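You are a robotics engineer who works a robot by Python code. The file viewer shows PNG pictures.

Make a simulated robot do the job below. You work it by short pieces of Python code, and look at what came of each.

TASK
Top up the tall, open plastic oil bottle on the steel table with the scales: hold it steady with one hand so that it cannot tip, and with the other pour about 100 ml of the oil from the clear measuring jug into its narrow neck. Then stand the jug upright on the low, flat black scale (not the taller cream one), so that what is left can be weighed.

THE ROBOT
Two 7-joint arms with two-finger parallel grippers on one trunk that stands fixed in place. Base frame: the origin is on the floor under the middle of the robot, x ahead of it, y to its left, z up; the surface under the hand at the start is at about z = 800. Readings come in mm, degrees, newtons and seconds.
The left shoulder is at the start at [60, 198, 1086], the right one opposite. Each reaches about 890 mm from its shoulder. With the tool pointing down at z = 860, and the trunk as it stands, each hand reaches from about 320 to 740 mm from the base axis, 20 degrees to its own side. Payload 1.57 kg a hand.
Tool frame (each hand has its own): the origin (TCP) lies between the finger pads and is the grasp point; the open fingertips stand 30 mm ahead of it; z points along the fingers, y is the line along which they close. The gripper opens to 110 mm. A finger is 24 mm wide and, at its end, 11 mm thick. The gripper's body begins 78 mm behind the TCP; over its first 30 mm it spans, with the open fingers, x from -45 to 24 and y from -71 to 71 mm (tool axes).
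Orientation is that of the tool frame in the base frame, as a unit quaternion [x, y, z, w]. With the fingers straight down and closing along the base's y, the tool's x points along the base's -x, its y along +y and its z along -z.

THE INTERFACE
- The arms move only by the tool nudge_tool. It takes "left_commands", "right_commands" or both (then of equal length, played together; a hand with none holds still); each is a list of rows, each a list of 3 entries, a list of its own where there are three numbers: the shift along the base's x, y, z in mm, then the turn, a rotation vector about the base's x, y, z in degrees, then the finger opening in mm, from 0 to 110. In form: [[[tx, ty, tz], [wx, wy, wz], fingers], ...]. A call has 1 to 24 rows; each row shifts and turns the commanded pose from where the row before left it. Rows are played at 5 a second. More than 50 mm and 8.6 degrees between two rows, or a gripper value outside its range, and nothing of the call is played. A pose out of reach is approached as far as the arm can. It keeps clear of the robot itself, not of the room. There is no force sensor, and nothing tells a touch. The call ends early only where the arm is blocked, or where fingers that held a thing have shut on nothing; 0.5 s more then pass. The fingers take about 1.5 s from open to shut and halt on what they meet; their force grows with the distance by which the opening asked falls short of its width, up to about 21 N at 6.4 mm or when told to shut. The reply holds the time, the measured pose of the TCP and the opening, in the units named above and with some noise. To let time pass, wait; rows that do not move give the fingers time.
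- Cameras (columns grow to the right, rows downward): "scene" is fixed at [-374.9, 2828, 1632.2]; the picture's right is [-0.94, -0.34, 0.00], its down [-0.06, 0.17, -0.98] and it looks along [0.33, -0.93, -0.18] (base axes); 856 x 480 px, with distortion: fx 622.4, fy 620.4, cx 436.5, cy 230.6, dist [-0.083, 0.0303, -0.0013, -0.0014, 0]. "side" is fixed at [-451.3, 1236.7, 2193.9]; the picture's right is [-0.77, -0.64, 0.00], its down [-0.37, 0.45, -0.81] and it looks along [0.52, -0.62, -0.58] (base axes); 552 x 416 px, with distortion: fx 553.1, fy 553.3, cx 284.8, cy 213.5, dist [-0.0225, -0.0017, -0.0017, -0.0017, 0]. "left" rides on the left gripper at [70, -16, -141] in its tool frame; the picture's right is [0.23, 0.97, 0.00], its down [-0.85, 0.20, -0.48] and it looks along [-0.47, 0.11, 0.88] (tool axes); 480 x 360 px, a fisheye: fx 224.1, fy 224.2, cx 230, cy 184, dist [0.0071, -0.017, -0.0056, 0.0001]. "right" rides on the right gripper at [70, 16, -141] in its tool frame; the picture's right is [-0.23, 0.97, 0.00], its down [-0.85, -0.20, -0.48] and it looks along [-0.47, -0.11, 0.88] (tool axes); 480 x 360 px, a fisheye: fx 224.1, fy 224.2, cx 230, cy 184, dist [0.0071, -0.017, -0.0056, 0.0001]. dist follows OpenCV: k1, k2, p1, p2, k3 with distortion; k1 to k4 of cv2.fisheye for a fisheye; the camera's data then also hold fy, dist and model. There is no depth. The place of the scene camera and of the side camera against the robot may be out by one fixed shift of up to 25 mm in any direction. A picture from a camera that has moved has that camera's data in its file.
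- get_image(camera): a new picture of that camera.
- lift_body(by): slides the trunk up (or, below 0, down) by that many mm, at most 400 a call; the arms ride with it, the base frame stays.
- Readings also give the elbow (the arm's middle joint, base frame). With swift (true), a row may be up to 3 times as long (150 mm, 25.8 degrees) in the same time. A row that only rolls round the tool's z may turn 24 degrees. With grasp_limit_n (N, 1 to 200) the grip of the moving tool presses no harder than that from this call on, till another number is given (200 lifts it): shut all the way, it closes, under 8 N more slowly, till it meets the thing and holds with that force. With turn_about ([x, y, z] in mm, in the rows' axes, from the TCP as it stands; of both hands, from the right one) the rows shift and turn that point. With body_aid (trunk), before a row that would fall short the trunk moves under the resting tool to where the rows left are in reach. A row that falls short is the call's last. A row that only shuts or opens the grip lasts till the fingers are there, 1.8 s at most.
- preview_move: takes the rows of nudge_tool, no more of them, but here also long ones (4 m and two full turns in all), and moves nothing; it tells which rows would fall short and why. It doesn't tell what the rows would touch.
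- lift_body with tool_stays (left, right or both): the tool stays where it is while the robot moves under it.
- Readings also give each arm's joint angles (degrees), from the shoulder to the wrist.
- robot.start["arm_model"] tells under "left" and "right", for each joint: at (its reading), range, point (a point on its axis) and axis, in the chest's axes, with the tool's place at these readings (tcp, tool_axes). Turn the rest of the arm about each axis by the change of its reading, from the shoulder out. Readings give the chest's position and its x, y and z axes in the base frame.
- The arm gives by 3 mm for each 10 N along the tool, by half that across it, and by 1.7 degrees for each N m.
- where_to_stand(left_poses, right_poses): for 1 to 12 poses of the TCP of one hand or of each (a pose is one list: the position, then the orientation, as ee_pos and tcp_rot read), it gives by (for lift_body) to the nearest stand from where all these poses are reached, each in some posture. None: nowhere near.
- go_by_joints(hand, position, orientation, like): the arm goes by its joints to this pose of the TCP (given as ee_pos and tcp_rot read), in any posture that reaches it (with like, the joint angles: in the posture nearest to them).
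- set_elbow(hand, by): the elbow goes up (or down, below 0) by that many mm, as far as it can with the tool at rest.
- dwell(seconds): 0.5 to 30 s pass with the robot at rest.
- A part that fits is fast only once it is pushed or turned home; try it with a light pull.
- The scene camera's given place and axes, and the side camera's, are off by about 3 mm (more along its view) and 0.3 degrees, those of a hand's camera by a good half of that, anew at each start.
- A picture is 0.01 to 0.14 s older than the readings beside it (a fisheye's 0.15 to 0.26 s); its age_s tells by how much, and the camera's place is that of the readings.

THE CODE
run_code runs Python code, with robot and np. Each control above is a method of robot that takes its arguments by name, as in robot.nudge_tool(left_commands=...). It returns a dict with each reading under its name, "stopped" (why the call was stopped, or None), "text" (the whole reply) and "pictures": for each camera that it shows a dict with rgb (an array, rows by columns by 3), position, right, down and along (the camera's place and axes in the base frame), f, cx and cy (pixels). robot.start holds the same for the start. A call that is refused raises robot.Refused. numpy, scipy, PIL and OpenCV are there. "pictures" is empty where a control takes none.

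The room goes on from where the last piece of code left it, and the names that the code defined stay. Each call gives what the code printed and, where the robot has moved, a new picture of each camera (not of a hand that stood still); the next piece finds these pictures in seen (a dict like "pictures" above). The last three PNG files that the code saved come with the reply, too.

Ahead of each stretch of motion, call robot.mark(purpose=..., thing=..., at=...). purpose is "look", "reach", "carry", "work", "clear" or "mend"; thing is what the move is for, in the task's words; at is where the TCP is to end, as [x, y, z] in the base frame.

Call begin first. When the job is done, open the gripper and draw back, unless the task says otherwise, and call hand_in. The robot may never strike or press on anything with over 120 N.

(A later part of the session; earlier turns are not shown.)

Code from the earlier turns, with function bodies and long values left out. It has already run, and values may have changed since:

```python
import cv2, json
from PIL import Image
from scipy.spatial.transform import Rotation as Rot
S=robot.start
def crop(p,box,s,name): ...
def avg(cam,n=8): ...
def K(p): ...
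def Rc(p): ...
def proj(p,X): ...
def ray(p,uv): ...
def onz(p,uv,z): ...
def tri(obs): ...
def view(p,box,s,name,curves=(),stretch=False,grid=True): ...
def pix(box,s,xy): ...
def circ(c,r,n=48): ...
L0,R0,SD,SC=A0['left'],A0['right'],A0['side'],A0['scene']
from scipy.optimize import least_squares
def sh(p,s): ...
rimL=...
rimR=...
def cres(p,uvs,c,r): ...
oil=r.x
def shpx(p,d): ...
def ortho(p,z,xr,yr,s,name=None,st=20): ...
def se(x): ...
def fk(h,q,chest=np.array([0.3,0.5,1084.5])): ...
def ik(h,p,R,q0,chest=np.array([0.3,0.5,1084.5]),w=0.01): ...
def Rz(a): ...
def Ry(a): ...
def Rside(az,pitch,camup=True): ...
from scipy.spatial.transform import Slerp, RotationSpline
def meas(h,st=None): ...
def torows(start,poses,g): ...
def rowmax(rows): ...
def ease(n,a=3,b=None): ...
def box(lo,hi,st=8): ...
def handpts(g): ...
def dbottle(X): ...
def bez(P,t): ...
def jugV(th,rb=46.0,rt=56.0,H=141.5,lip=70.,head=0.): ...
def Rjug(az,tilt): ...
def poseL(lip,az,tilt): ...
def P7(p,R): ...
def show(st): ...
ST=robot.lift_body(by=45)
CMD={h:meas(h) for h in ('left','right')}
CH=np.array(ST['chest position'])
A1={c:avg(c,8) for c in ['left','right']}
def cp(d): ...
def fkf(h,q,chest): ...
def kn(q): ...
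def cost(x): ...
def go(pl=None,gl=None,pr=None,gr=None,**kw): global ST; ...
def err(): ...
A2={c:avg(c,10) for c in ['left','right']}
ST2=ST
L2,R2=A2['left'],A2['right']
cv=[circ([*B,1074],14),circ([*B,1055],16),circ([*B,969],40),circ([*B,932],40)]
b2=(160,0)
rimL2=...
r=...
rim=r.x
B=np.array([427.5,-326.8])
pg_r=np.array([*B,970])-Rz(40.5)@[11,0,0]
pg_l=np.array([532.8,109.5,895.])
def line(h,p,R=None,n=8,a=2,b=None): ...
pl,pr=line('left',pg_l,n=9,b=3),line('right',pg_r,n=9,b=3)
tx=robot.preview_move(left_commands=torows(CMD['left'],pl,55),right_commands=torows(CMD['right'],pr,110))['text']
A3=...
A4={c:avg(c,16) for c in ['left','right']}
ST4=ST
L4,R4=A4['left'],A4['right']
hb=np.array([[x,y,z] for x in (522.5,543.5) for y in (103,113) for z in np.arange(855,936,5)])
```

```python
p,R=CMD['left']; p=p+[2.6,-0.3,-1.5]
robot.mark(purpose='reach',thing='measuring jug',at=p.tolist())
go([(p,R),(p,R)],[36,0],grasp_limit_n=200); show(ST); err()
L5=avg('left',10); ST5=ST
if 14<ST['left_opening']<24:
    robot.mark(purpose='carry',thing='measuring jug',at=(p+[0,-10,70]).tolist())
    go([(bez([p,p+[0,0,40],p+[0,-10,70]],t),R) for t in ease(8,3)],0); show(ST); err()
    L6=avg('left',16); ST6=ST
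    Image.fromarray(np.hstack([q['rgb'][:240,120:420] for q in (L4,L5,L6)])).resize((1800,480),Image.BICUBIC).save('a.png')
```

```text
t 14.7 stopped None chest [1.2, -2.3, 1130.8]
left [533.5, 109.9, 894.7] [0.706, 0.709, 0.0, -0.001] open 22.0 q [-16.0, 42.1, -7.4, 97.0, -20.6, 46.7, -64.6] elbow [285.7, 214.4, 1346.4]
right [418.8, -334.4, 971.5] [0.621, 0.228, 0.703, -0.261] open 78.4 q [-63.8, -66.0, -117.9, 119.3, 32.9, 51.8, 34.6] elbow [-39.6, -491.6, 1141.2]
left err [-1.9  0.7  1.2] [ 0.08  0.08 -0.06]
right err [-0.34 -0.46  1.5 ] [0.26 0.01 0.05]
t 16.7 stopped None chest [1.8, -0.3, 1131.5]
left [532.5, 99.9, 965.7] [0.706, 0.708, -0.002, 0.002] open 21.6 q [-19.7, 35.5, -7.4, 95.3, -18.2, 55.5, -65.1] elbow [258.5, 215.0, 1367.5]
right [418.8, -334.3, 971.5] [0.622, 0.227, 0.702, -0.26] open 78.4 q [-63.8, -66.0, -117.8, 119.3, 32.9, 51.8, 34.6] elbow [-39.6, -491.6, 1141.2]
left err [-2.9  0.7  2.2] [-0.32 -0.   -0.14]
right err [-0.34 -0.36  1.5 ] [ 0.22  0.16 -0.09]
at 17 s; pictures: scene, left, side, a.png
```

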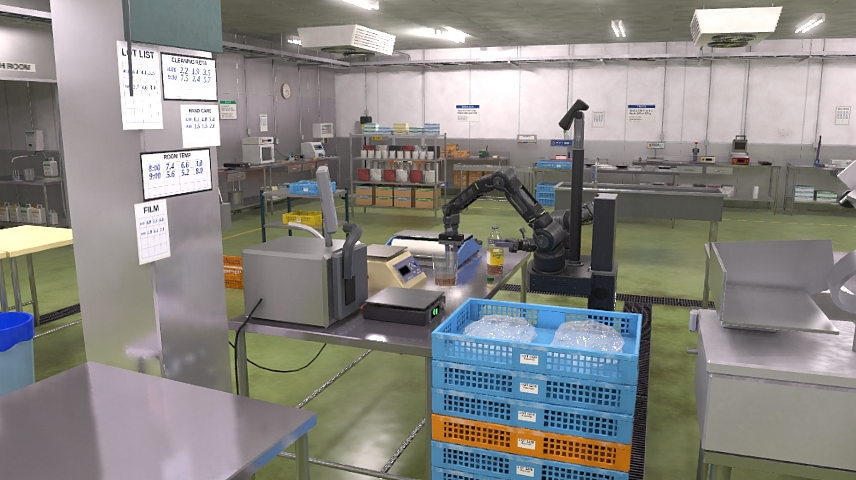

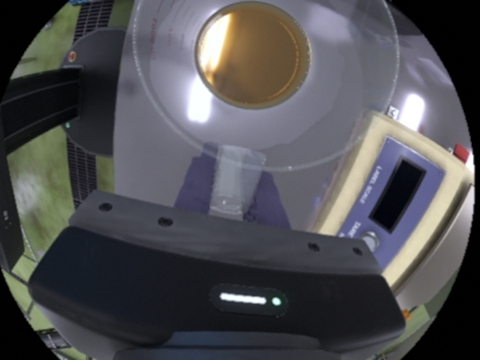

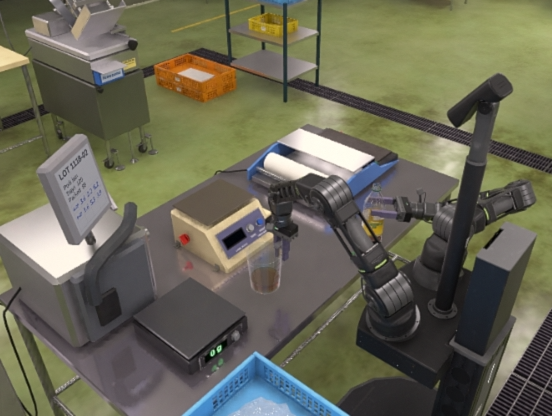

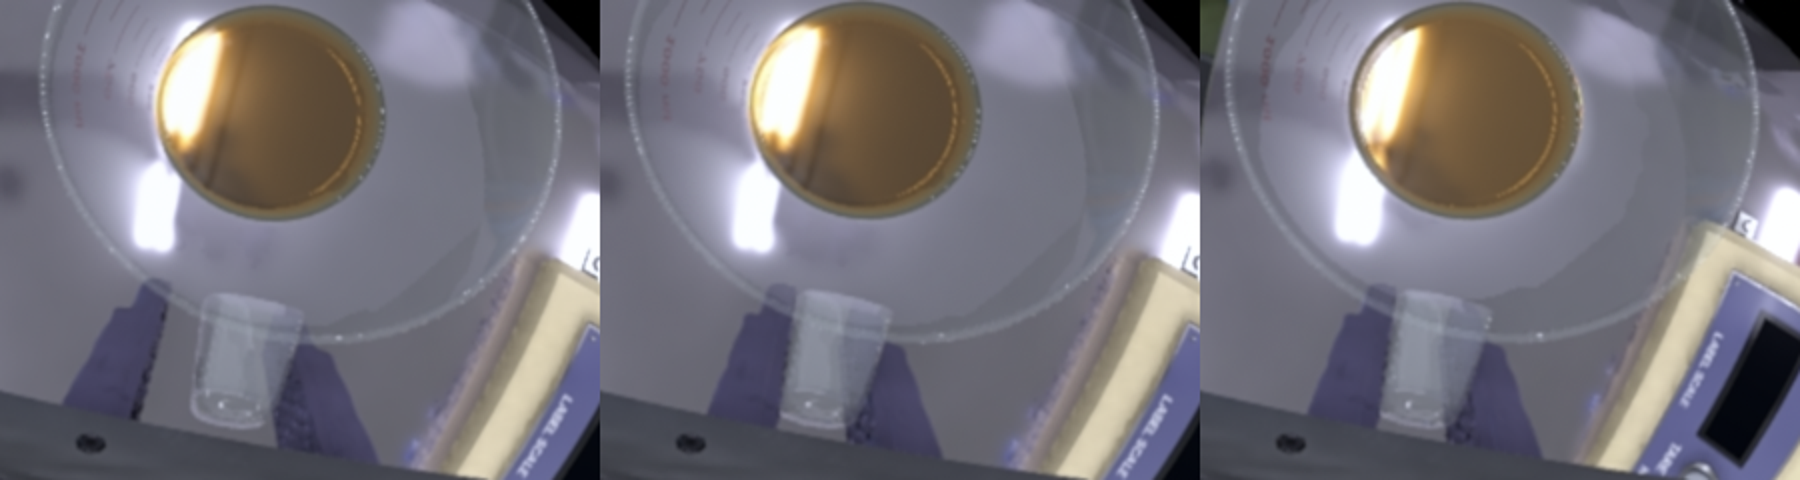

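```python
from scipy.ndimage import map_coordinates
def yel(p):
    a=p.get('f32',p['rgb']).astype(np.float32); a=cv2.GaussianBlur(a,(0,0),0.6); return ((a[...,0]+a[...,1])/2-a[...,2])/(a.mean(2)+10)
def edge(p,c,r,angs,w=5):
    Y=yel(p); out=[]
    for t in np.radians(angs):
        rr=np.linspace(r-w,r+w,81); X=np.array(c)+np.outer(rr,[np.cos(t),np.sin(t),0]); uv=proj(p,X)
        if uv[:,1].min()<0: continue
        y=map_coordinates(Y,[uv[:,1],uv[:,0]],order=1); br=map_coordinates(p['rgb'][...,2].astype(float),[uv[:,1],uv[:,0]],order=1)
        if br.max()>200 or y[:10].mean()-y[-10:].mean()<0.1: continue
        th=(y[:15].mean()+y[-10:].mean())/2; i=np.where(y>th)[0].max(); out.append(uv[i])
    return out
obs=[(p,edge(p,[532.5,199.5,837],48,np.arange(0,360,10),w)) for p,w in ((L0,8),(A1['left'],8),(L2,6),(L4,5),(L5,5))]
obs+=[(p,edge(p,[532.5,199.5,837],48,np.arange(30,150,10),12)) for p in (R0,A1['right'])]
print([len(o[1]) for o in obs])
for sub in (obs,obs[:5],obs[2:5]):
    r=least_squares(lambda x:np.concatenate([cres(p,e,x[:3],x[3]) for p,e in sub]),[532,199,837,48],diff_step=1e-4,loss='soft_l1',f_scale=.5); print('oil',r.x,r.fun.std())
b4=(130,0)
rimL4=[pix(b4,4,q) for q in [(48,70),(40,160),(48,240),(74,338),(120,425),(178,503),(250,570),(320,617),(560,678),(640,684),(720,672),(800,648),(895,594),(960,540),(1012,482),(1055,390),(1078,300),(1081,200),(1068,110),(1045,45)]]
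r=least_squares(lambda x:np.r_[cres(L4,rimL4,x[:3],x[3]),cres(L2,rimL2,x[:3],x[3])],rim,diff_step=1e-4); print('rim',r.x,r.fun.round(1))
marks={1000:(252,145),900:(365,90),800:(388,225),700:(475,170),600:(483,290),500:(555,245),400:(537,440)}
for v,q in marks.items():
    d=ray(L4,pix((135,0),9,q)); s=np.linspace(50,300,2501); X=L4['position']+np.outer(s,d)
    i=np.abs(np.hypot(X[:,0]-532.5,X[:,1]-199.7)-(47.3+(58.5-47.3)*(X[:,2]-800)/144)).argmin(); print(v,X[i])
view(L5,(185,0,325,120),8,'a.png',[circ([532.5,199.7,837],48,90),circ([532.5,199.7,803],45.5,90)])
A6={c:avg(c,10) for c in ['scene','side','right']}
view(A6['scene'],(425,240,470,295),20,'b.png')
view(A6['right'],(85,130,165,205),13,'c.png')
```

```text
[21, 19, 23, 26, 25, 12, 12]
oil [532.2  199.9  836.33  48.08] 0.5976341105803726
oil [531.51 199.   846.19  45.89] 0.5118681246092441
oil [531.94 199.73 840.52  47.23] 0.23951287148129116
rim [532.8  200.48 945.12  59.73] [ 0.3  0.6  0.8  0.1  0.2 -0.4 -0.8 -1.1  1.7  0.2  0.3 -0.1  0.3  0.  -0.9  0.2  0.2  0.2 -0.7 -1.   0.1  0.  -0.1 -0.3 -0.8 -0.8 -0.4 -0.6  0.3  0.5 -0.3
 -0.2  0.4  0.3  0.3  0.4 -0. ]
1000 [475.52 202.95 925.43]
900 [477.33 209.91 912.98]
800 [477.52 203.2  900.39]
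700 [479.44 210.46 888.06]
600 [479.45 203.04 875.41]
500 [481.47 210.07 861.45]
400 [481.76 193.41 849.1 ]
at 17 s; pictures: a.png, b.png, c.png
```

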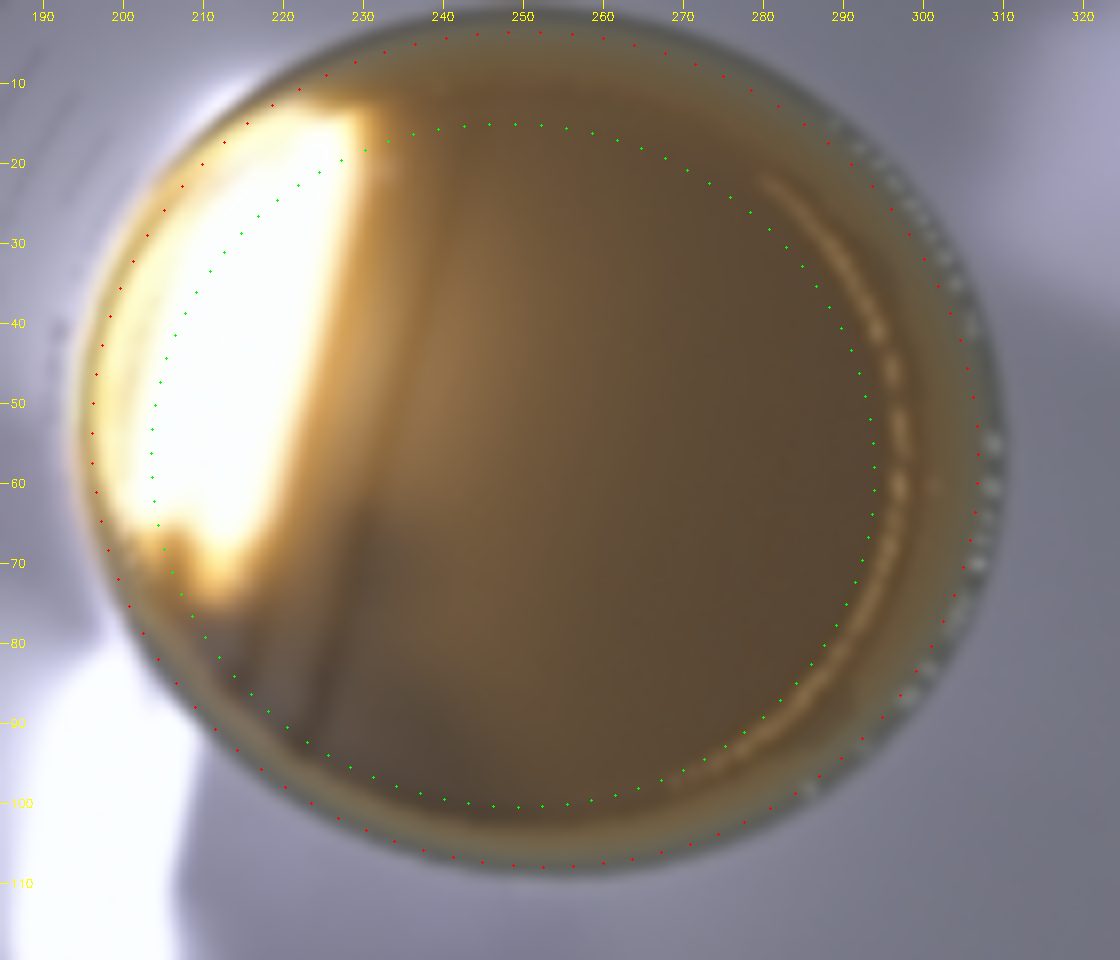

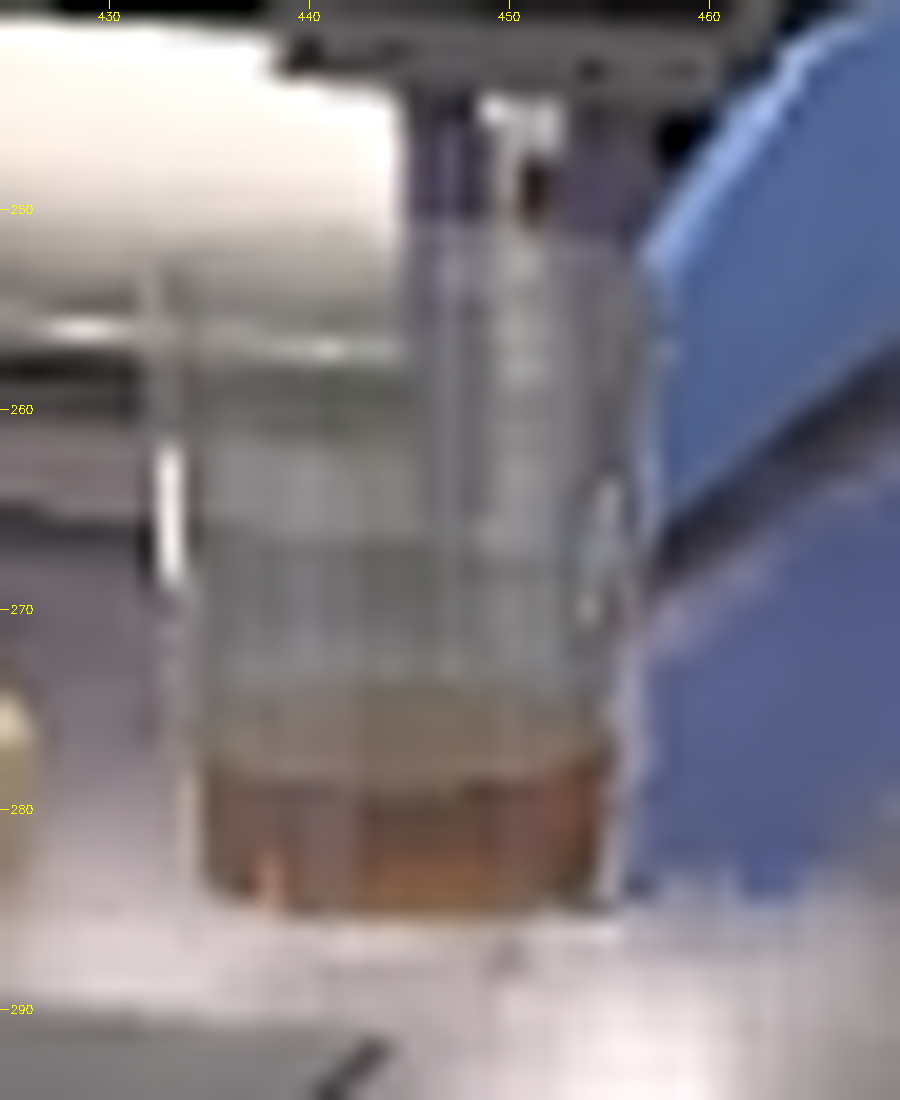

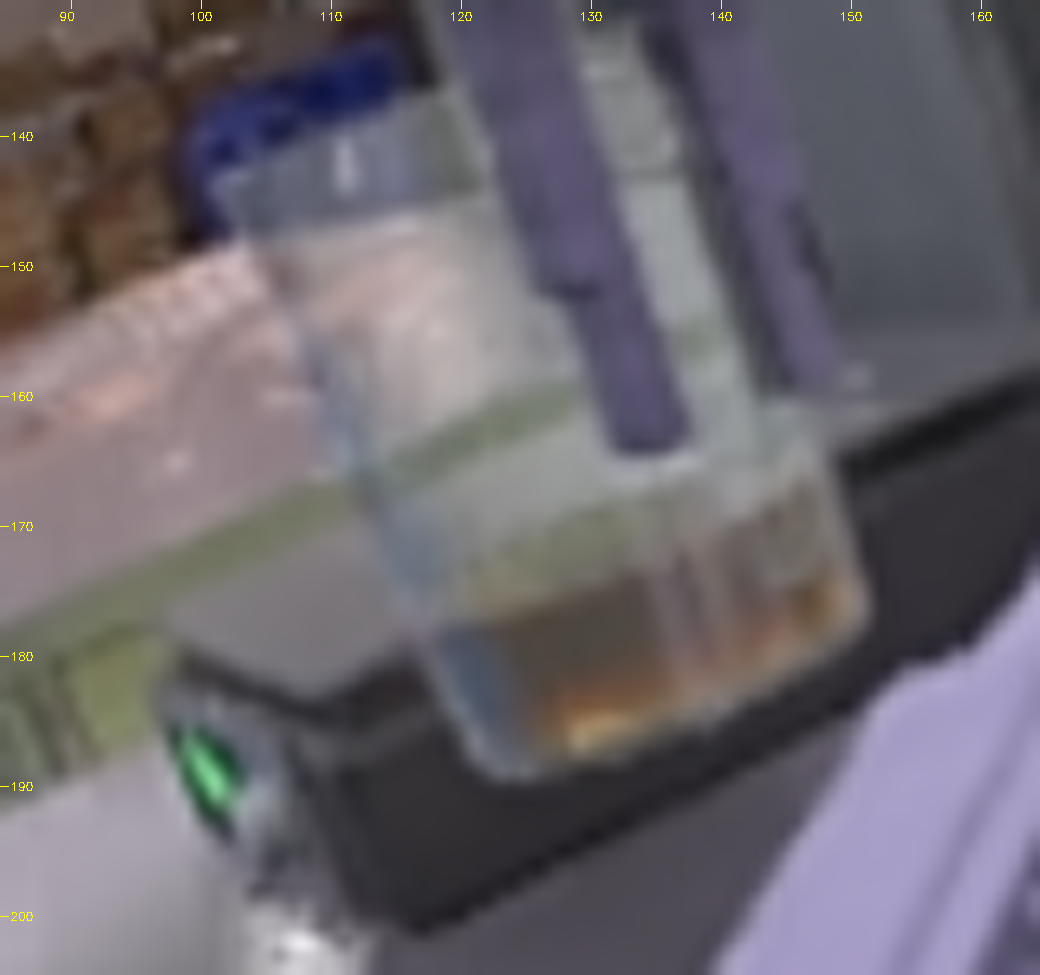

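```python
from scipy.spatial import cKDTree
lipT=np.array([161.3,-0.8,-49.8]); JC=np.array([89.9,-0.5,-49.8])
def jugpts():
    o=[]
    for h in np.linspace(0,145,49):
        t=np.linspace(-np.pi,np.pi,120,endpoint=False); r=59.5-12*h/145+12.5*max(0,1-h/40)*np.clip(1-np.abs(t)/0.6,0,1)
        o.append(JC+np.stack([r*np.cos(t),r*np.sin(t),h+0*t],1))
    return np.vstack(o)
JP=jugpts()
gr=lambda p:(lambda a:a[...,1]-(a[...,0]+a[...,2])/2)(p['f32'])
AZ=137; sv=Rz(AZ)@[1,0,0]; nv=Rz(AZ-90)@[1,0,0]; ez=np.array([0,0,1.])
print('ring',tri([(R2,pix((180,35),6,(224,228))),(R0,pix((70,85),8,(273,795))),(R4,pix((165,20),13,(522,570)))]))
M=np.array([428.2,-327.0,1071.8])
bp=np.vstack([circ([M[0],M[1],z],np.interp(z,[800,980,1000,1045,1050,1056,1058,1072],[46,46,40,15,19,18,15,14.5]),60) for z in np.arange(900,1072.1,2)]); TB=cKDTree(bp)
pR,RR=meas('right'); TR=cKDTree(handpts(80)@RR.T+pR)
def check(poses,q0=None,every=1):
    q=np.array(ST['left_joint angles']) if q0 is None else q0
    for p,R in poses[every-1::every]:
        q,e=ik('left',p,R,q,CH); Pj=fk('left',q,CH)[2]; J=JP@R.T+p; H=handpts(22)@R.T+p
        print('lip',(p+R@lipT).round(0),'tilt',round(np.degrees(np.arccos(-R[2,2])),1),q.round(0),round(e,1),'reach',np.linalg.norm(Pj[5]-Pj[1]).round(0),'clear',TB.query(J)[0].min().round(0),TB.query(H)[0].min().round(0),TR.query(J)[0].min().round(0),'low',J[:,2].min().round(0))
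lip0=CMD['left'][0]+CMD['left'][1]@lipT
lip1=M+40*nv+4*sv+16*ez
u=np.arange(1,25)/24; sm=0.5-0.5*np.cos(np.pi*u)
carry=[poseL(bez([lip0,(528,120,1085),(520,-150,1090),lip1],t),90.3+(AZ-90.3)*t,52*(t*1.25-0.25*t*t)) for t in sm]
check(carry,every=2); rows=torows(CMD['left'],carry,0); print(rowmax(rows),robot.preview_move(left_commands=rows)['text'])
```

```text
ring (array([ 428.27, -326.12, 1053.65]), [array([-0.3,  1.2]), array([-1. ,  1.6]), array([-1. ,  0.4])])
lip [ 533.  253. 1017.] tilt 1.1 [-20.  37.  -7.  93. -17.  57. -64.] 0.0 reach 495.0 clear 416.0 336.0 414.0 low 872.0
lip [ 533.  231. 1027.] tilt 4.3 [-20.  37.  -5.  90. -14.  58. -63.] 0.0 reach 506.0 clear 394.0 320.0 392.0 low 884.0
lip [ 531.  191. 1041.] tilt 9.2 [-22.  37.  -3.  85. -10.  60. -59.] 0.0 reach 522.0 clear 348.0 294.0 349.0 low 901.0
lip [ 528.  135. 1055.] tilt 15.4 [-24.  39.  -1.  80.  -6.  61. -53.] 0.0 reach 540.0 clear 285.0 253.0 288.0 low 922.0
lip [ 524.   64. 1069.] tilt 22.3 [-28.  42.  -0.  73.  -2.  58. -45.] 0.0 reach 559.0 clear 214.0 208.0 223.0 low 943.0
lip [ 516.  -16. 1078.] tilt 29.3 [-33.  45.   0.  68.  -0.  54. -35.] 0.0 reach 575.0 clear 146.0 175.0 167.0 low 963.0
lip [ 506.  -95. 1084.] tilt 35.8 [-39.  49.  -2.  62.  -0.  48. -25.] 0.0 reach 588.0 clear 95.0 146.0 125.0 low 981.0
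lip [ 493. -167. 1087.] tilt 41.4 [-46.  53.  -5.  58.  -1.  43. -14.] 0.0 reach 598.0 clear 70.0 136.0 85.0 low 994.0
lip [ 479. -224. 1088.] tilt 46.0 [-53.  57. -10.  54.  -3.  38.  -4.] 0.0 reach 605.0 clear 47.0 133.0 67.0 low 1005.0
lip [ 465. -264. 1088.] tilt 49.3 [-58.  60. -14.  52.  -4.  36.   5.] 0.0 reach 610.0 clear 31.0 117.0 65.0 low 1012.0
lip [ 456. -287. 1088.] tilt 51.3 [-62.  61. -18.  50.  -5.  35.  11.] 0.0 reach 613.0 clear 23.0 112.0 66.0 low 1016.0
lip [ 453. -295. 1088.] tilt 52.0 [-63.  62. -19.  50.  -6.  34.  13.] 0.0 reach 613.0 clear 20.0 111.0 67.0 low 1017.0
(np.float64(38.6), np.float64(4.6)) every row is in reach
at 17 s; pictures: scene, side
```

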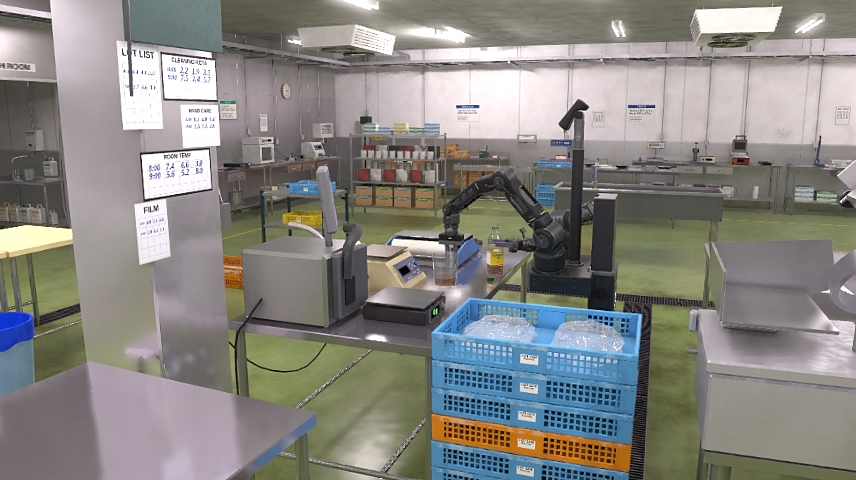

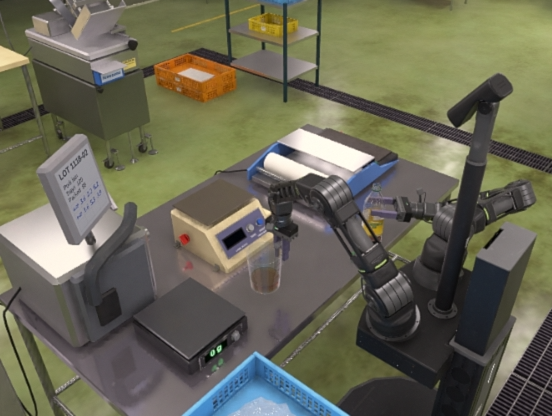

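```python
robot.mark(purpose='carry',thing='measuring jug',at=carry[-1][0].tolist())
go(carry,0); show(ST); err()
A7={c:avg(c,12) for c in ['left','right']}; ST7=ST
def T2B(X,st=None):
    p,R=meas('left',st); return np.array(X)@R.T+p
print('lip',T2B(lipT))
view(A7['right'],(140,0,360,120),6,'a.png',[T2B(JP[:120]),T2B(JP[60::120]),circ(M,14)])
view(A7['left'],(120,0,410,230),4,'b.png',[T2B(JP[:120]),T2B(JP[-120:])])
```

```text
t 22.3 stopped None chest [0.7, -2.1, 1131.5]
left [553.0, -389.2, 1186.3] [0.331, 0.837, -0.16, 0.405] open 21.6 q [-63.3, 60.5, -19.1, 52.0, -5.8, 33.8, 12.8] elbow [199.1, 7.3, 1330.7]
right [420.5, -332.7, 972.6] [0.621, 0.228, 0.703, -0.261] open 78.4 q [-63.8, -66.0, -117.8, 119.6, 32.9, 51.4, 34.4] elbow [-39.6, -491.6, 1141.2]
left err [-1.43 -0.28  2.05] [ 0.26  0.26 -0.15]
right err [1.36 1.24 2.6 ] [0.26 0.01 0.05]
lip [ 450.94 -294.6  1090.74]
at 23 s; pictures: scene, left, side, a.png, b.png
```

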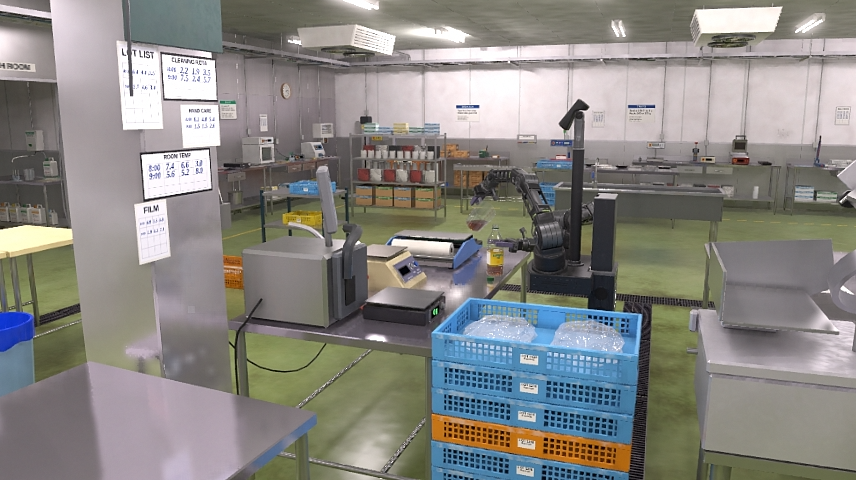

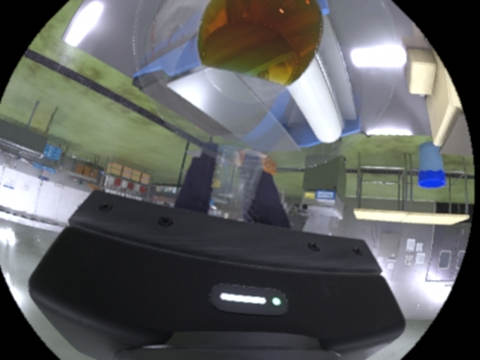

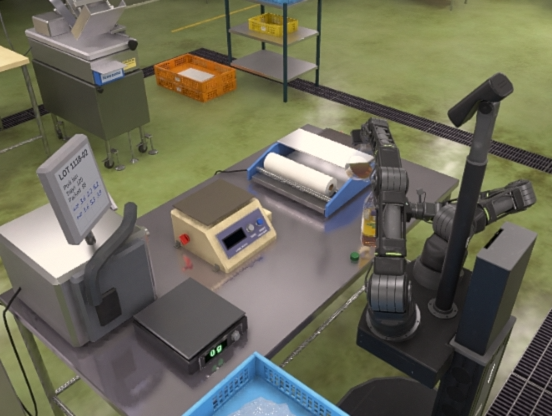

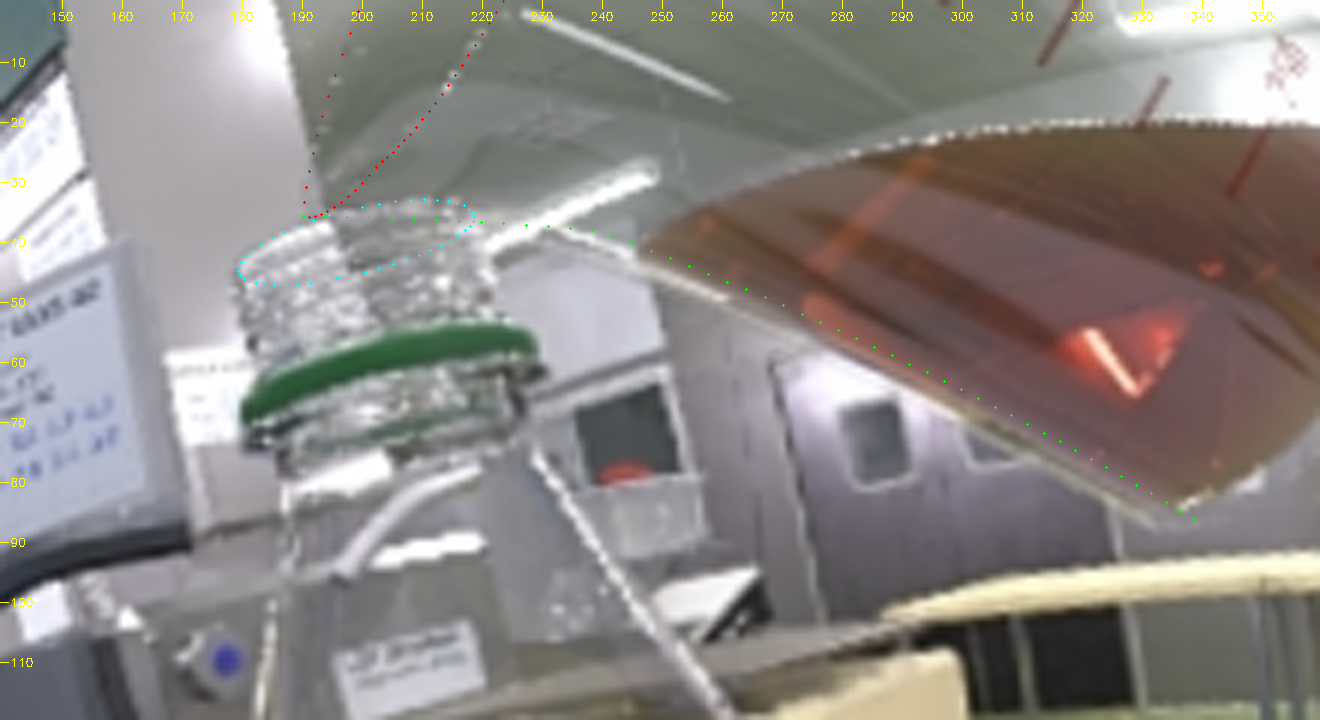

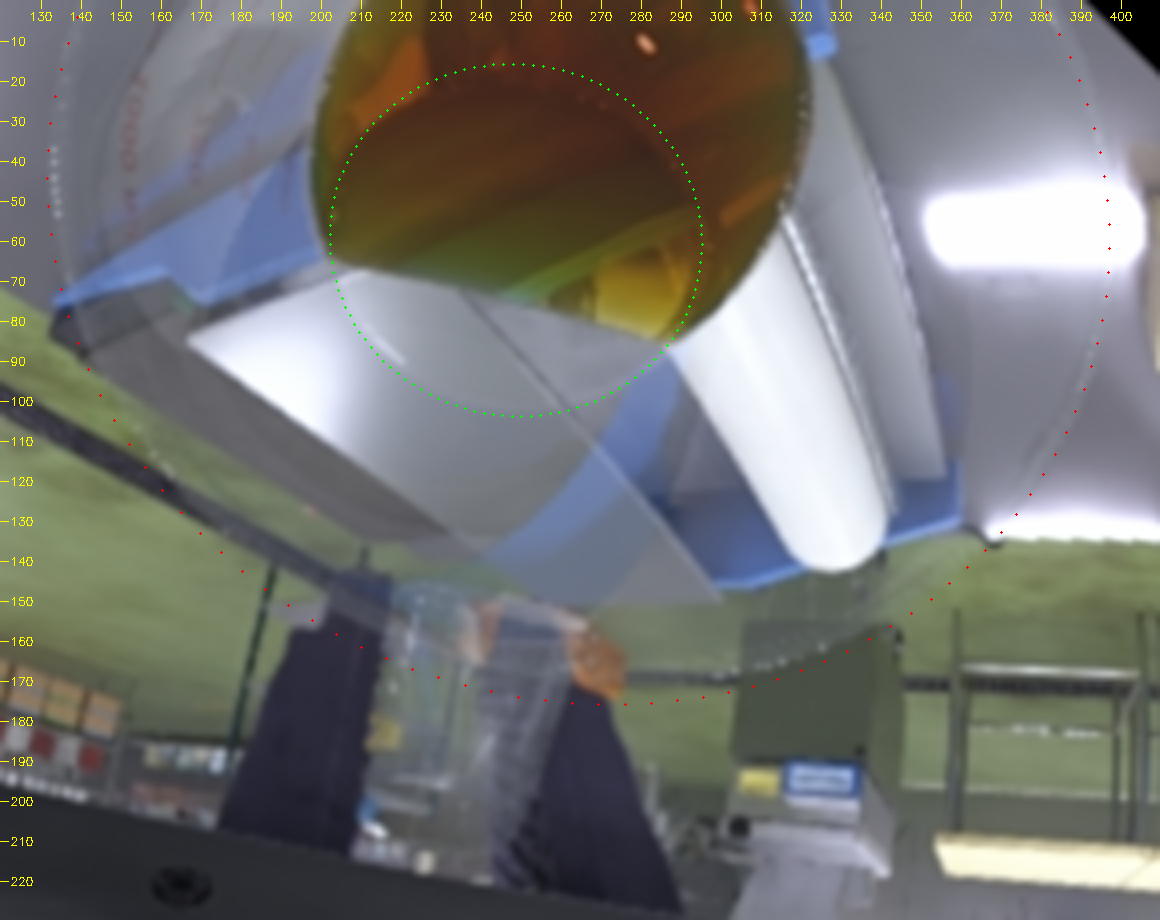

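```python
def intool(p,h,st):
    t,R=meas(h,st); q=dict(p); q['position']=R.T@(p['position']-t)
    for k in ('right','down','along'): q[k]=R.T@p[k]
    return q
LT=intool(A7['left'],'left',ST7); print(LT['position'],LT['along'])
def asLT(p): q=dict(LT); q['rgb']=p['rgb']; q['f32']=p.get('f32',p['rgb'].astype(np.float32)); return q
for p in (L5,L6):
    q=asLT(p); e=edge(q,[90.5,-1,58.5],48,np.arange(0,360,6),4)
    r=least_squares(lambda x:cres(q,e,[x[0],x[1],58.5],x[2]),[90,-1,48],diff_step=1e-3); print('upright oil in tool',r.x,r.fun.std())
ZB=92.3
def chord(p,lo=55,hi=125):
    q=asLT(p); xs=np.arange(lo,hi,0.2); out=[]
    Y=yel(q)
    for y in np.arange(-32,33,4):
        uv=proj(q,np.stack([xs,np.full_like(xs,y),np.full_like(xs,ZB)],1)); v=map_coordinates(Y,[uv[:,1],uv[:,0]],order=1)
        g=v[10:]-v[:-10]; i=np.argmax(g>0.6*g.max()); i=i+np.argmax(g[i:i+12]); out.append(xs[i+5])
    return np.array(out)
print('chord',chord(A7['left']))
def ringstat(p,box):
    g=gr(p)[box[1]:box[3],box[0]:box[2]]; m=g>18; v,u=np.nonzero(m); D=np.array([ray(p,(a+box[0],b+box[1])) for a,b in zip(u,v)])
    az=np.degrees(np.arctan2(D[:,1],D[:,0])); el=np.degrees(np.arcsin(D[:,2])); return p['position'],m.sum(),az.min().round(2),az.max().round(2),az.mean().round(2),az.std().round(3),el.mean().round(2),(u.mean()+box[0]).round(2),(v.mean()+box[1]).round(2)
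print(ringstat(R2,(195,62,238,84)))
for p in (A3['right'],R4,A6['right'],A7['right']): print(ringstat(p,(175,48,235,76)))
R7=A7['right']
view(R7,(175,0,265,60),14,'a.png',[T2B(JP[:120]),T2B(JP[60::120])],stretch=(70,210))
view(R7,(280,0,420,100),9,'b.png',[T2B(JP[-120:]),T2B(JP[60::120])])
D=dict(R7); D['f32']=128+3*(R7['f32']-A6['right']['f32']*R7['f32'][100:200,60:160].mean()/A6['right']['f32'][100:200,60:160].mean()); view(D,(175,0,265,60),14,'c.png')
```

```text
[  71.89  -15.92 -141.  ] [-0.47  0.11  0.88]
upright oil in tool [91.63 -1.1  48.04] 0.35856953516153783
upright oil in tool [91.5  -1.17 48.03] 0.36539965052757256
chord [74.4 74.4 75.  75.  74.8 74.8 75.  75.  76.  75.4 74.  74.4 74.4 73.8 73.6 73.6 73.6]
(array([ 249. , -498. , 1022.6]), np.int64(101), np.float64(40.0), np.float64(47.43), np.float64(43.82), np.float64(2.14), np.float64(7.97), np.float64(215.7), np.float64(70.57))
(array([ 315.6, -442.1, 1025.5]), np.int64(263), np.float64(39.76), np.float64(52.04), np.float64(45.95), np.float64(3.376), np.float64(11.42), np.float64(204.22), np.float64(60.17))
(array([ 316.7, -443. , 1023.2]), np.int64(261), np.float64(40.09), np.float64(52.09), np.float64(46.13), np.float64(3.353), np.float64(11.75), np.float64(203.49), np.float64(59.55))
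(array([ 316.5, -442.9, 1023.3]), np.int64(263), np.float64(40.07), np.float64(52.07), np.float64(46.13), np.float64(3.365), np.float64(11.73), np.float64(203.38), np.float64(59.56))
(array([ 316.8, -442.5, 1023.4]), np.int64(262), np.float64(40.09), np.float64(52.08), np.float64(46.1), np.float64(3.351), np.float64(11.68), np.float64(203.54), np.float64(59.55))
at 23 s; pictures: a.png, b.png, c.png
```

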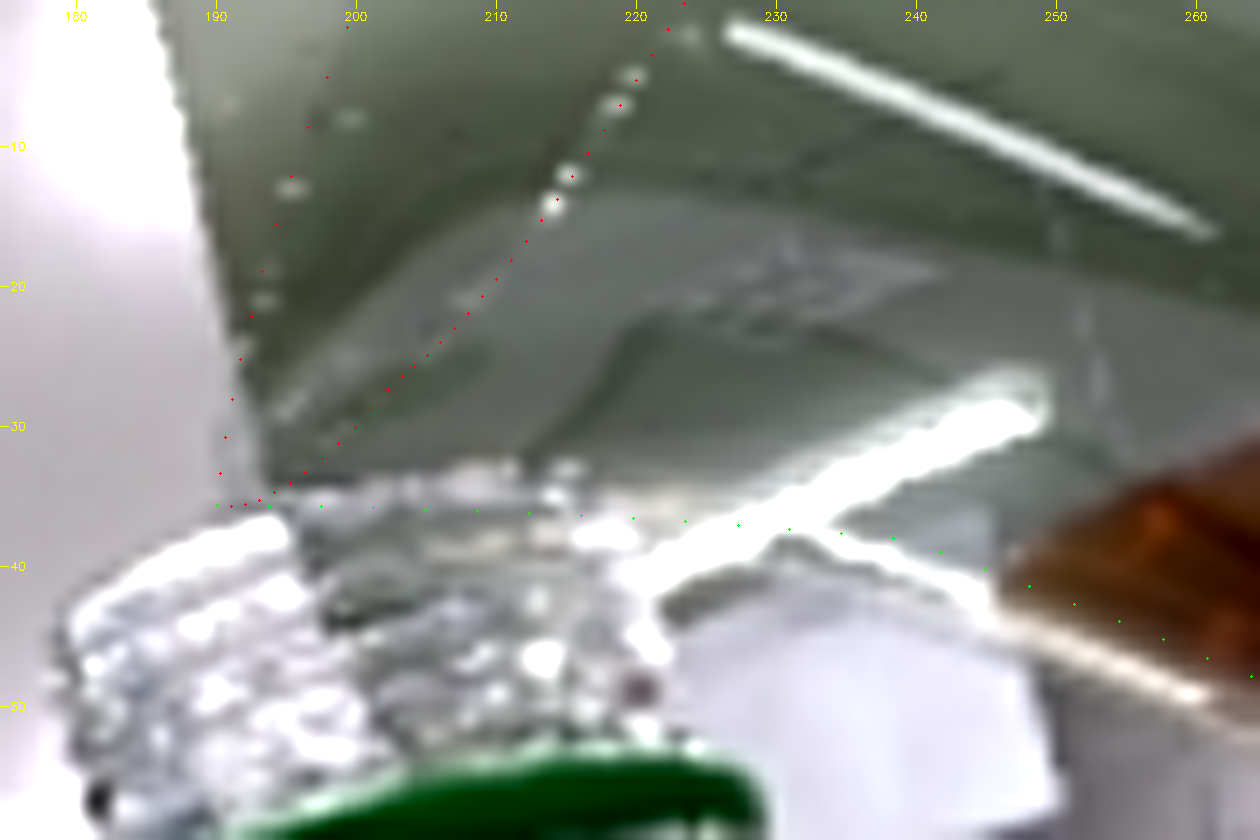

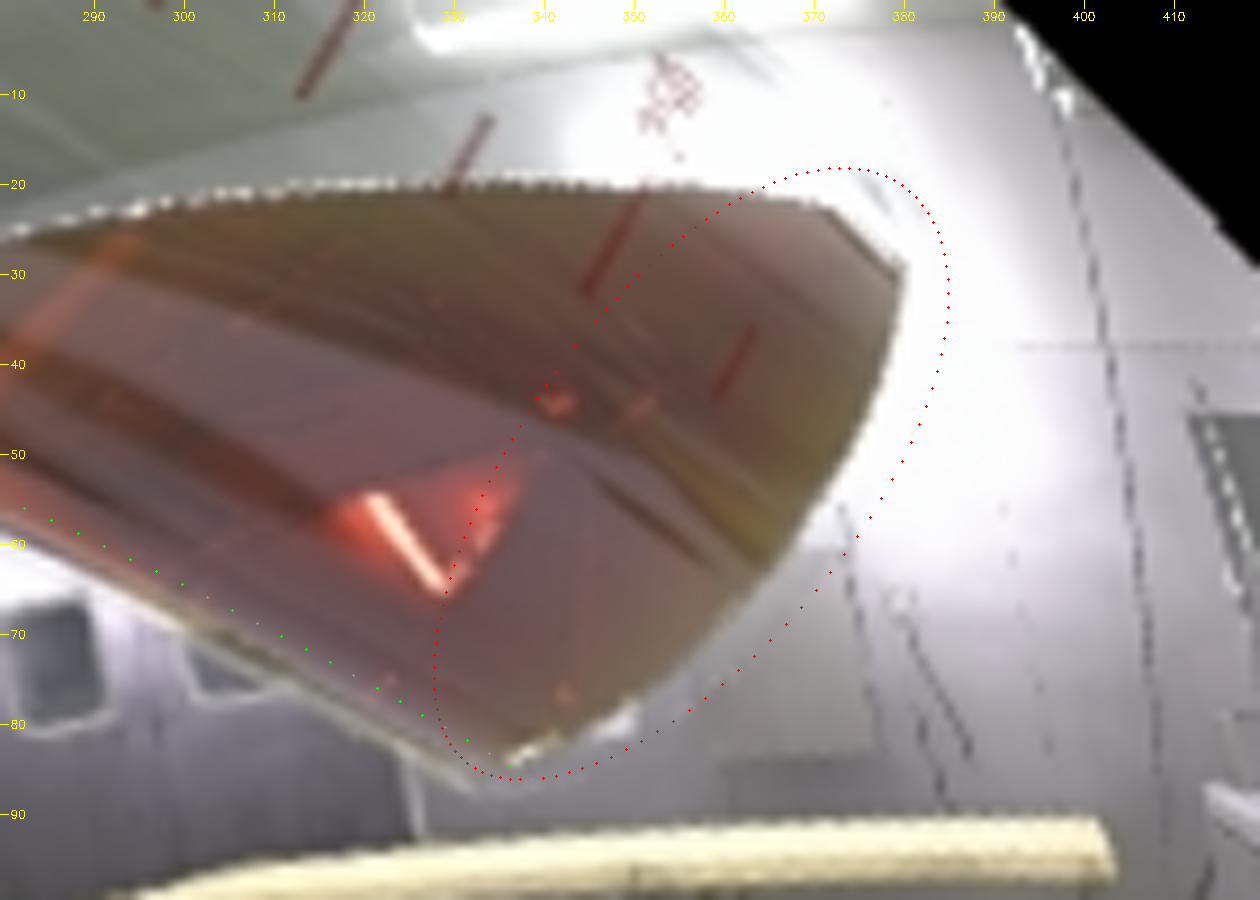

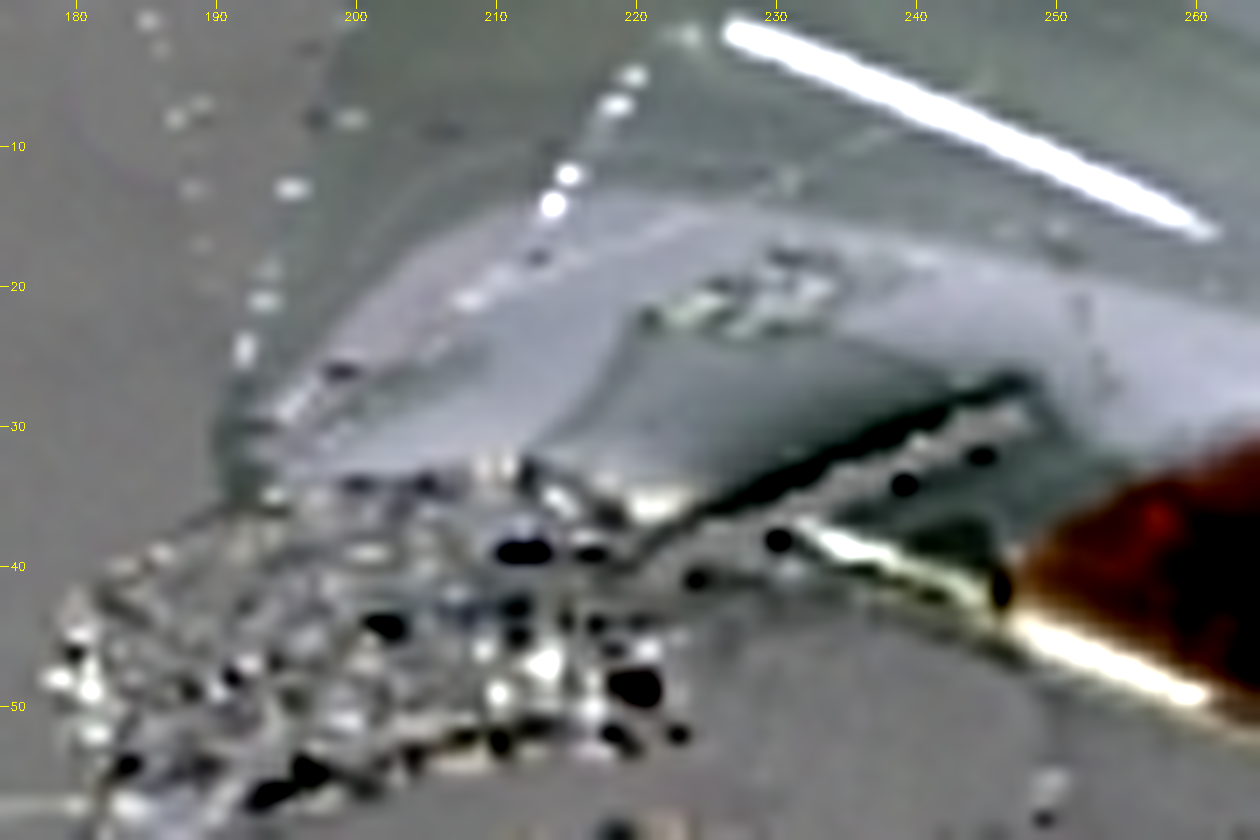

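```python
ts_=[intool(p,'left',s) for p,s in ((L0,S),(L2,ST2),(L4,ST4),(L5,ST5),(L6,ST6))]
print([t['position'] for t in ts_])
for k in ('right','down','along'): LT[k]=np.mean([t[k] for t in ts_],0)
LT['position']=np.array([70.,-16,-141])
def toolof(p):
    U,_,Vt=np.linalg.svd(Rc(p).T@Rc(LT)); R=U@Vt; return p['position']-R@LT['position'],R
p7,Rl7=toolof(A7['left']); print(p7,p7-CMD['left'][0],np.degrees(np.arccos(-Rl7[2,2])),'lip',p7+Rl7@lipT)
q=asLT(L6); eU=edge(q,[89.7,-1,58.5],48,np.arange(0,360,6),4)
eL7=[pix((120,0),4,a) for a in [(345,5),(322,65),(311,130),(310,190),(320,240),(700,331),(740,290),(780,225),(805,160),(814,90),(808,45),(360,265),(440,281),(520,301),(580,320),(640,338)]]
eRs=[pix((280,0),9,a) for a in [(30,233),(130,212),(260,194),(400,186),(550,184),(700,187),(790,198),(860,236)]]+[pix((175,0),14,a) for a in [(1020,548),(1080,502),(1150,472),(1240,436)]]
eRb=[pix((280,0),9,a) for a in [(900,310),(880,390),(840,480),(780,570),(700,648),(630,700),(540,752)]]
eRr=[pix((175,0),14,a) for a in [(554,205),(569,175),(617,104),(634,76),(466,300),(292,187),(263,300),(351,118)]]
def cdist(C,uvs):
    out=[]
    for uv in uvs:
        d=np.linalg.norm(C-uv,axis=1); i=int(np.clip(d.argmin(),1,len(C)-2)); t=C[i+1]-C[i-1]; n=np.array([t[1],-t[0]])/(np.linalg.norm(t)+1e-9); out.append((uv-C[i])@n)
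    return np.array(out)
def surf(up,lev,c,rb,k,zb):
    # outline of the free surface (tool frame); lev = height over the centre of the inner bottom
    t=np.linspace(-np.pi,np.pi,1441); d=np.stack([np.cos(t),np.sin(t),0*t],1); ud=d@up
    h=(lev-rb*ud)/(k*ud-up[2]); X=d*(rb+k*h)[:,None]-np.outer(h,ez)
    m=h<0; X[m]=d[m]*(lev/ud[m])[:,None]
    return X+[c[0],c[1],zb]
def vol(up,lev,rb,k,H=142):
    hs=(np.arange(700)+.5)/700*H; r=rb+k*hs; s=max(np.hypot(up[0],up[1]),1e-3); u=np.clip((hs*-up[2]-lev)/s/r,-1,1)
    return (r*r*(np.arccos(u)-u*np.sqrt(1-u*u))).sum()*H/700/1000
def rimc():
    t=np.linspace(-np.pi,np.pi,1441); r=59+12.5*np.clip(1-np.abs(t)/0.6,0,1); return JC+np.stack([r*np.cos(t),r*np.sin(t),0*t+0.5],1)
up7=Rl7.T@ez
def f(x):
    d=x[0]*sv+x[1]*nv+x[2]*ez; lev,rb,k,zb,cx,cy,h0=x[3:]
    Sf=surf(up7,lev,(cx,cy),rb,k,zb); W=lambda X:X@Rl7.T+p7+d
    return np.r_[cdist(proj(LT,Sf),eL7),cdist(proj(R7,W(Sf)),eRs),cdist(proj(R7,W(circ([cx,cy,zb],rb,720))),eRb),0.7*cdist(proj(R7,W(rimc())),eRr),0.4*cres(LT,eU,[cx,cy,zb-h0],rb+k*h0),(vol(up7,lev,rb,k)-vol(-ez,h0,rb,k))/5,x[:3]/6,(zb-92)/4]
r=least_squares(f,[0,0,0,13,46,0.075,92,89.7,-1,31],x_scale=[1,1,1,1,1,.01,1,1,1,1],jac='3-point'); print(r.x.round(3).tolist(),r.fun.round(1))
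G=r.x; print('V0',vol(up7,*G[3:6]),'sd',0.5*np.sqrt(np.diag(np.linalg.inv(r.jac.T@r.jac))))
print('V at 1000 mark',vol(-ez,925.4-(894.7-G[6]),G[4],G[5]))
```

```text
[array([  70.88,  -15.1 , -140.56]), array([  69.23,  -17.79, -139.8 ]), array([  68.77,  -15.71, -139.68]), array([  69.57,  -15.91, -141.18]), array([  70.26,  -15.2 , -139.1 ])]
[ 552.12 -388.53 1185.08] [-2.3   0.4   0.84] 51.74099592249587 lip [ 450.2  -294.03 1089.26]
[-1.53, 3.08, 3.54, 14.142, 48.64, 0.085, 92.006, 90.425, -0.594, 26.321] [ 1.8  0.4 -0.5 -0.2 -0.   1.7  1.2  0.2  0.3  0.8  0.8  0.4  0.2  0.4  1.1  1.2 -0.  -0.1 -0.1  0.3  0.2 -0.7 -0.9  1.5 -0.2 -0.6 -0.4 -0.4 -0.9 -0.3  0.5
  1.   0.6  0.3  0.7 -0.1  0.2  0.2  0.2  0.4 -0.4 -0.2  1.3 -0.1 -0.1 -0.1 -0.1 -0.1 -0.1 -0.1 -0.2 -0.2 -0.3 -0.5 -0.5 -0.5 -0.4 -0.3 -0.3 -0.2 -0.4 -0.4
 -0.3 -0.4 -0.5 -0.5 -0.6 -0.6 -0.7 -0.7 -0.7 -0.8 -0.8 -0.8 -0.8 -0.8 -0.8 -0.8  0.1  0.1 -0.2 -0.4 -0.2 -0.2 -0.3 -0.2 -0.1  5.7 -0.3  0.5  0.6  0. ]
V0 233.3976497550005 sd [0.43 1.09 0.89 0.2  0.34 0.01 0.9  0.23 0.14 0.77]
V at 1000 mark 1120.7653578694199
at 23 s; pictures: none, as the robot has not moved
```

```python
def snap(p,C,step,w=4,ming=6):
    a=cv2.GaussianBlur(p['f32'][...,2],(0,0),0.5); out=[]; cc=C.mean(0); last=None
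    for i in range(2,len(C)-2):
        if last is not None and np.linalg.norm(C[i]-last)<step: continue
        last=C[i]; t=C[i+2]-C[i-2]; n=np.array([t[1],-t[0]])/(np.linalg.norm(t)+1e-9)
        if n@(C[i]-cc)<0: n=-n
        uv=C[i]+np.outer(np.arange(-w,w+.01,0.1),n)
        if uv[:,1].min()<1 or uv[:,0].min()<1 or uv[:,0].max()>478: continue
        v=map_coordinates(a,[uv[:,1],uv[:,0]],order=3,prefilter=False); g=v[10:]-v[:-10]; j=g.argmax()
        if g[j]>ming and 0<j<len(g)-1 and v.max()<215: out.append(uv[j+5])
    return out
eU=snap(asLT(L6),proj(LT,circ([89.7,-1,58.5],49.5,720)),8)
def f(x):
    d=x[0]*sv+x[1]*nv+x[2]*ez; lev,rb,k,zb,cx,cy,h0=x[3:]
    Sf=surf(up7,lev,(cx,cy),rb,k,zb); W=lambda X:X@Rl7.T+p7+d
    return np.r_[cdist(proj(LT,Sf),eL7),cdist(proj(R7,W(Sf)),eRs),cdist(proj(R7,W(circ([cx,cy,zb],rb,720))),eRb),0.7*cdist(proj(R7,W(rimc())),eRr),0.7*cres(LT,eU,[cx,cy,zb-h0],rb+k*h0),(vol(up7,lev,rb,k)-vol(-ez,h0,rb,k))/5,x[:3]/6,(zb-92)/4]
eL7=snap(asLT(A7['left']),proj(LT,surf(up7,G[3],G[7:9],*G[4:7])),8); print(len(eU),len(eL7))
r=least_squares(f,G,x_scale=[1,1,1,1,1,.01,1,1,1,1],jac='3-point'); print(r.x.round(3).tolist(),r.fun.round(1))
G=r.x; print('V0',vol(up7,*G[3:6]),vol(-ez,G[9],G[4],G[5]),'sd',0.5*np.sqrt(np.diag(np.linalg.inv(r.jac.T@r.jac))))
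print('V at 1000 mark',vol(-ez,925.4-(894.7-G[6]),G[4],G[5]))
# printed marks as the right camera sees them
d=G[0]*sv+G[1]*nv+G[2]*ez
for a in [(734,363),(612,245),(470,152),(350,55),(160,2)]:
    dr=ray(R7,pix((280,0),9,a)); s=np.linspace(100,260,3201); X=(R7['position']+np.outer(s,dr)-p7-d)@Rl7; h=G[6]-X[:,2]
    e=np.hypot(X[:,0]-G[7],X[:,1]-G[8])-(G[4]+0.7+G[5]*h); i=np.argmax(e<0); print('mark h',h[i].round(1),'model V',vol(-ez,h[i],G[4],G[5]).round(0))
```

```text
33 26
[-1.379, 2.504, 3.186, 15.576, 47.455, 0.086, 92.292, 91.526, -0.509, 33.32] [-2.  -0.5  0.1  0.2  0.3 -0.1  0.8  0.7  0.6 -0.4 -0.4 -0.6 -0.6 -0.8 -0.5  0.2  0.6  0.3  0.4 -2.  -0.1 -0.1 -2.4  0.1  0.   0.7  0.2  0.   0.   0.3  0.1
 -0.8 -1.2  1.1  0.4 -0.2 -0.  -0.1 -0.6 -0.3  0.2  0.5  0.  -0.3  0.2 -0.1  0.2  0.2  0.2  0.4 -0.3 -0.2  1.4  0.1  0.1  0.1  0.1 -1.2  0.4  0.   0.1 -1.6
  0.1  0.3  0.3  0.3  0.3  0.3  0.3  0.3  0.3  0.3  0.1  0.2  0.2  0.3  0.2  0.2  0.2  0.1  0.1  0.2  0.1  0.   0.   0.  -2.9 -0.2  0.4  0.5  0.1]
V0 235.17717569284943 249.8398525476972 sd [0.44 1.15 0.94 0.16 0.36 0.01 0.96 0.18 0.12 0.58]
V at 1000 mark 1077.9821555940189
mark h 16.4 model V 119.0
mark h 32.7 model V 245.0
mark h 48.3 model V 372.0
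mark h 61.6 model V 487.0
mark h 77.5 model V 629.0
at 23 s; pictures: none, as the robot has not moved
```

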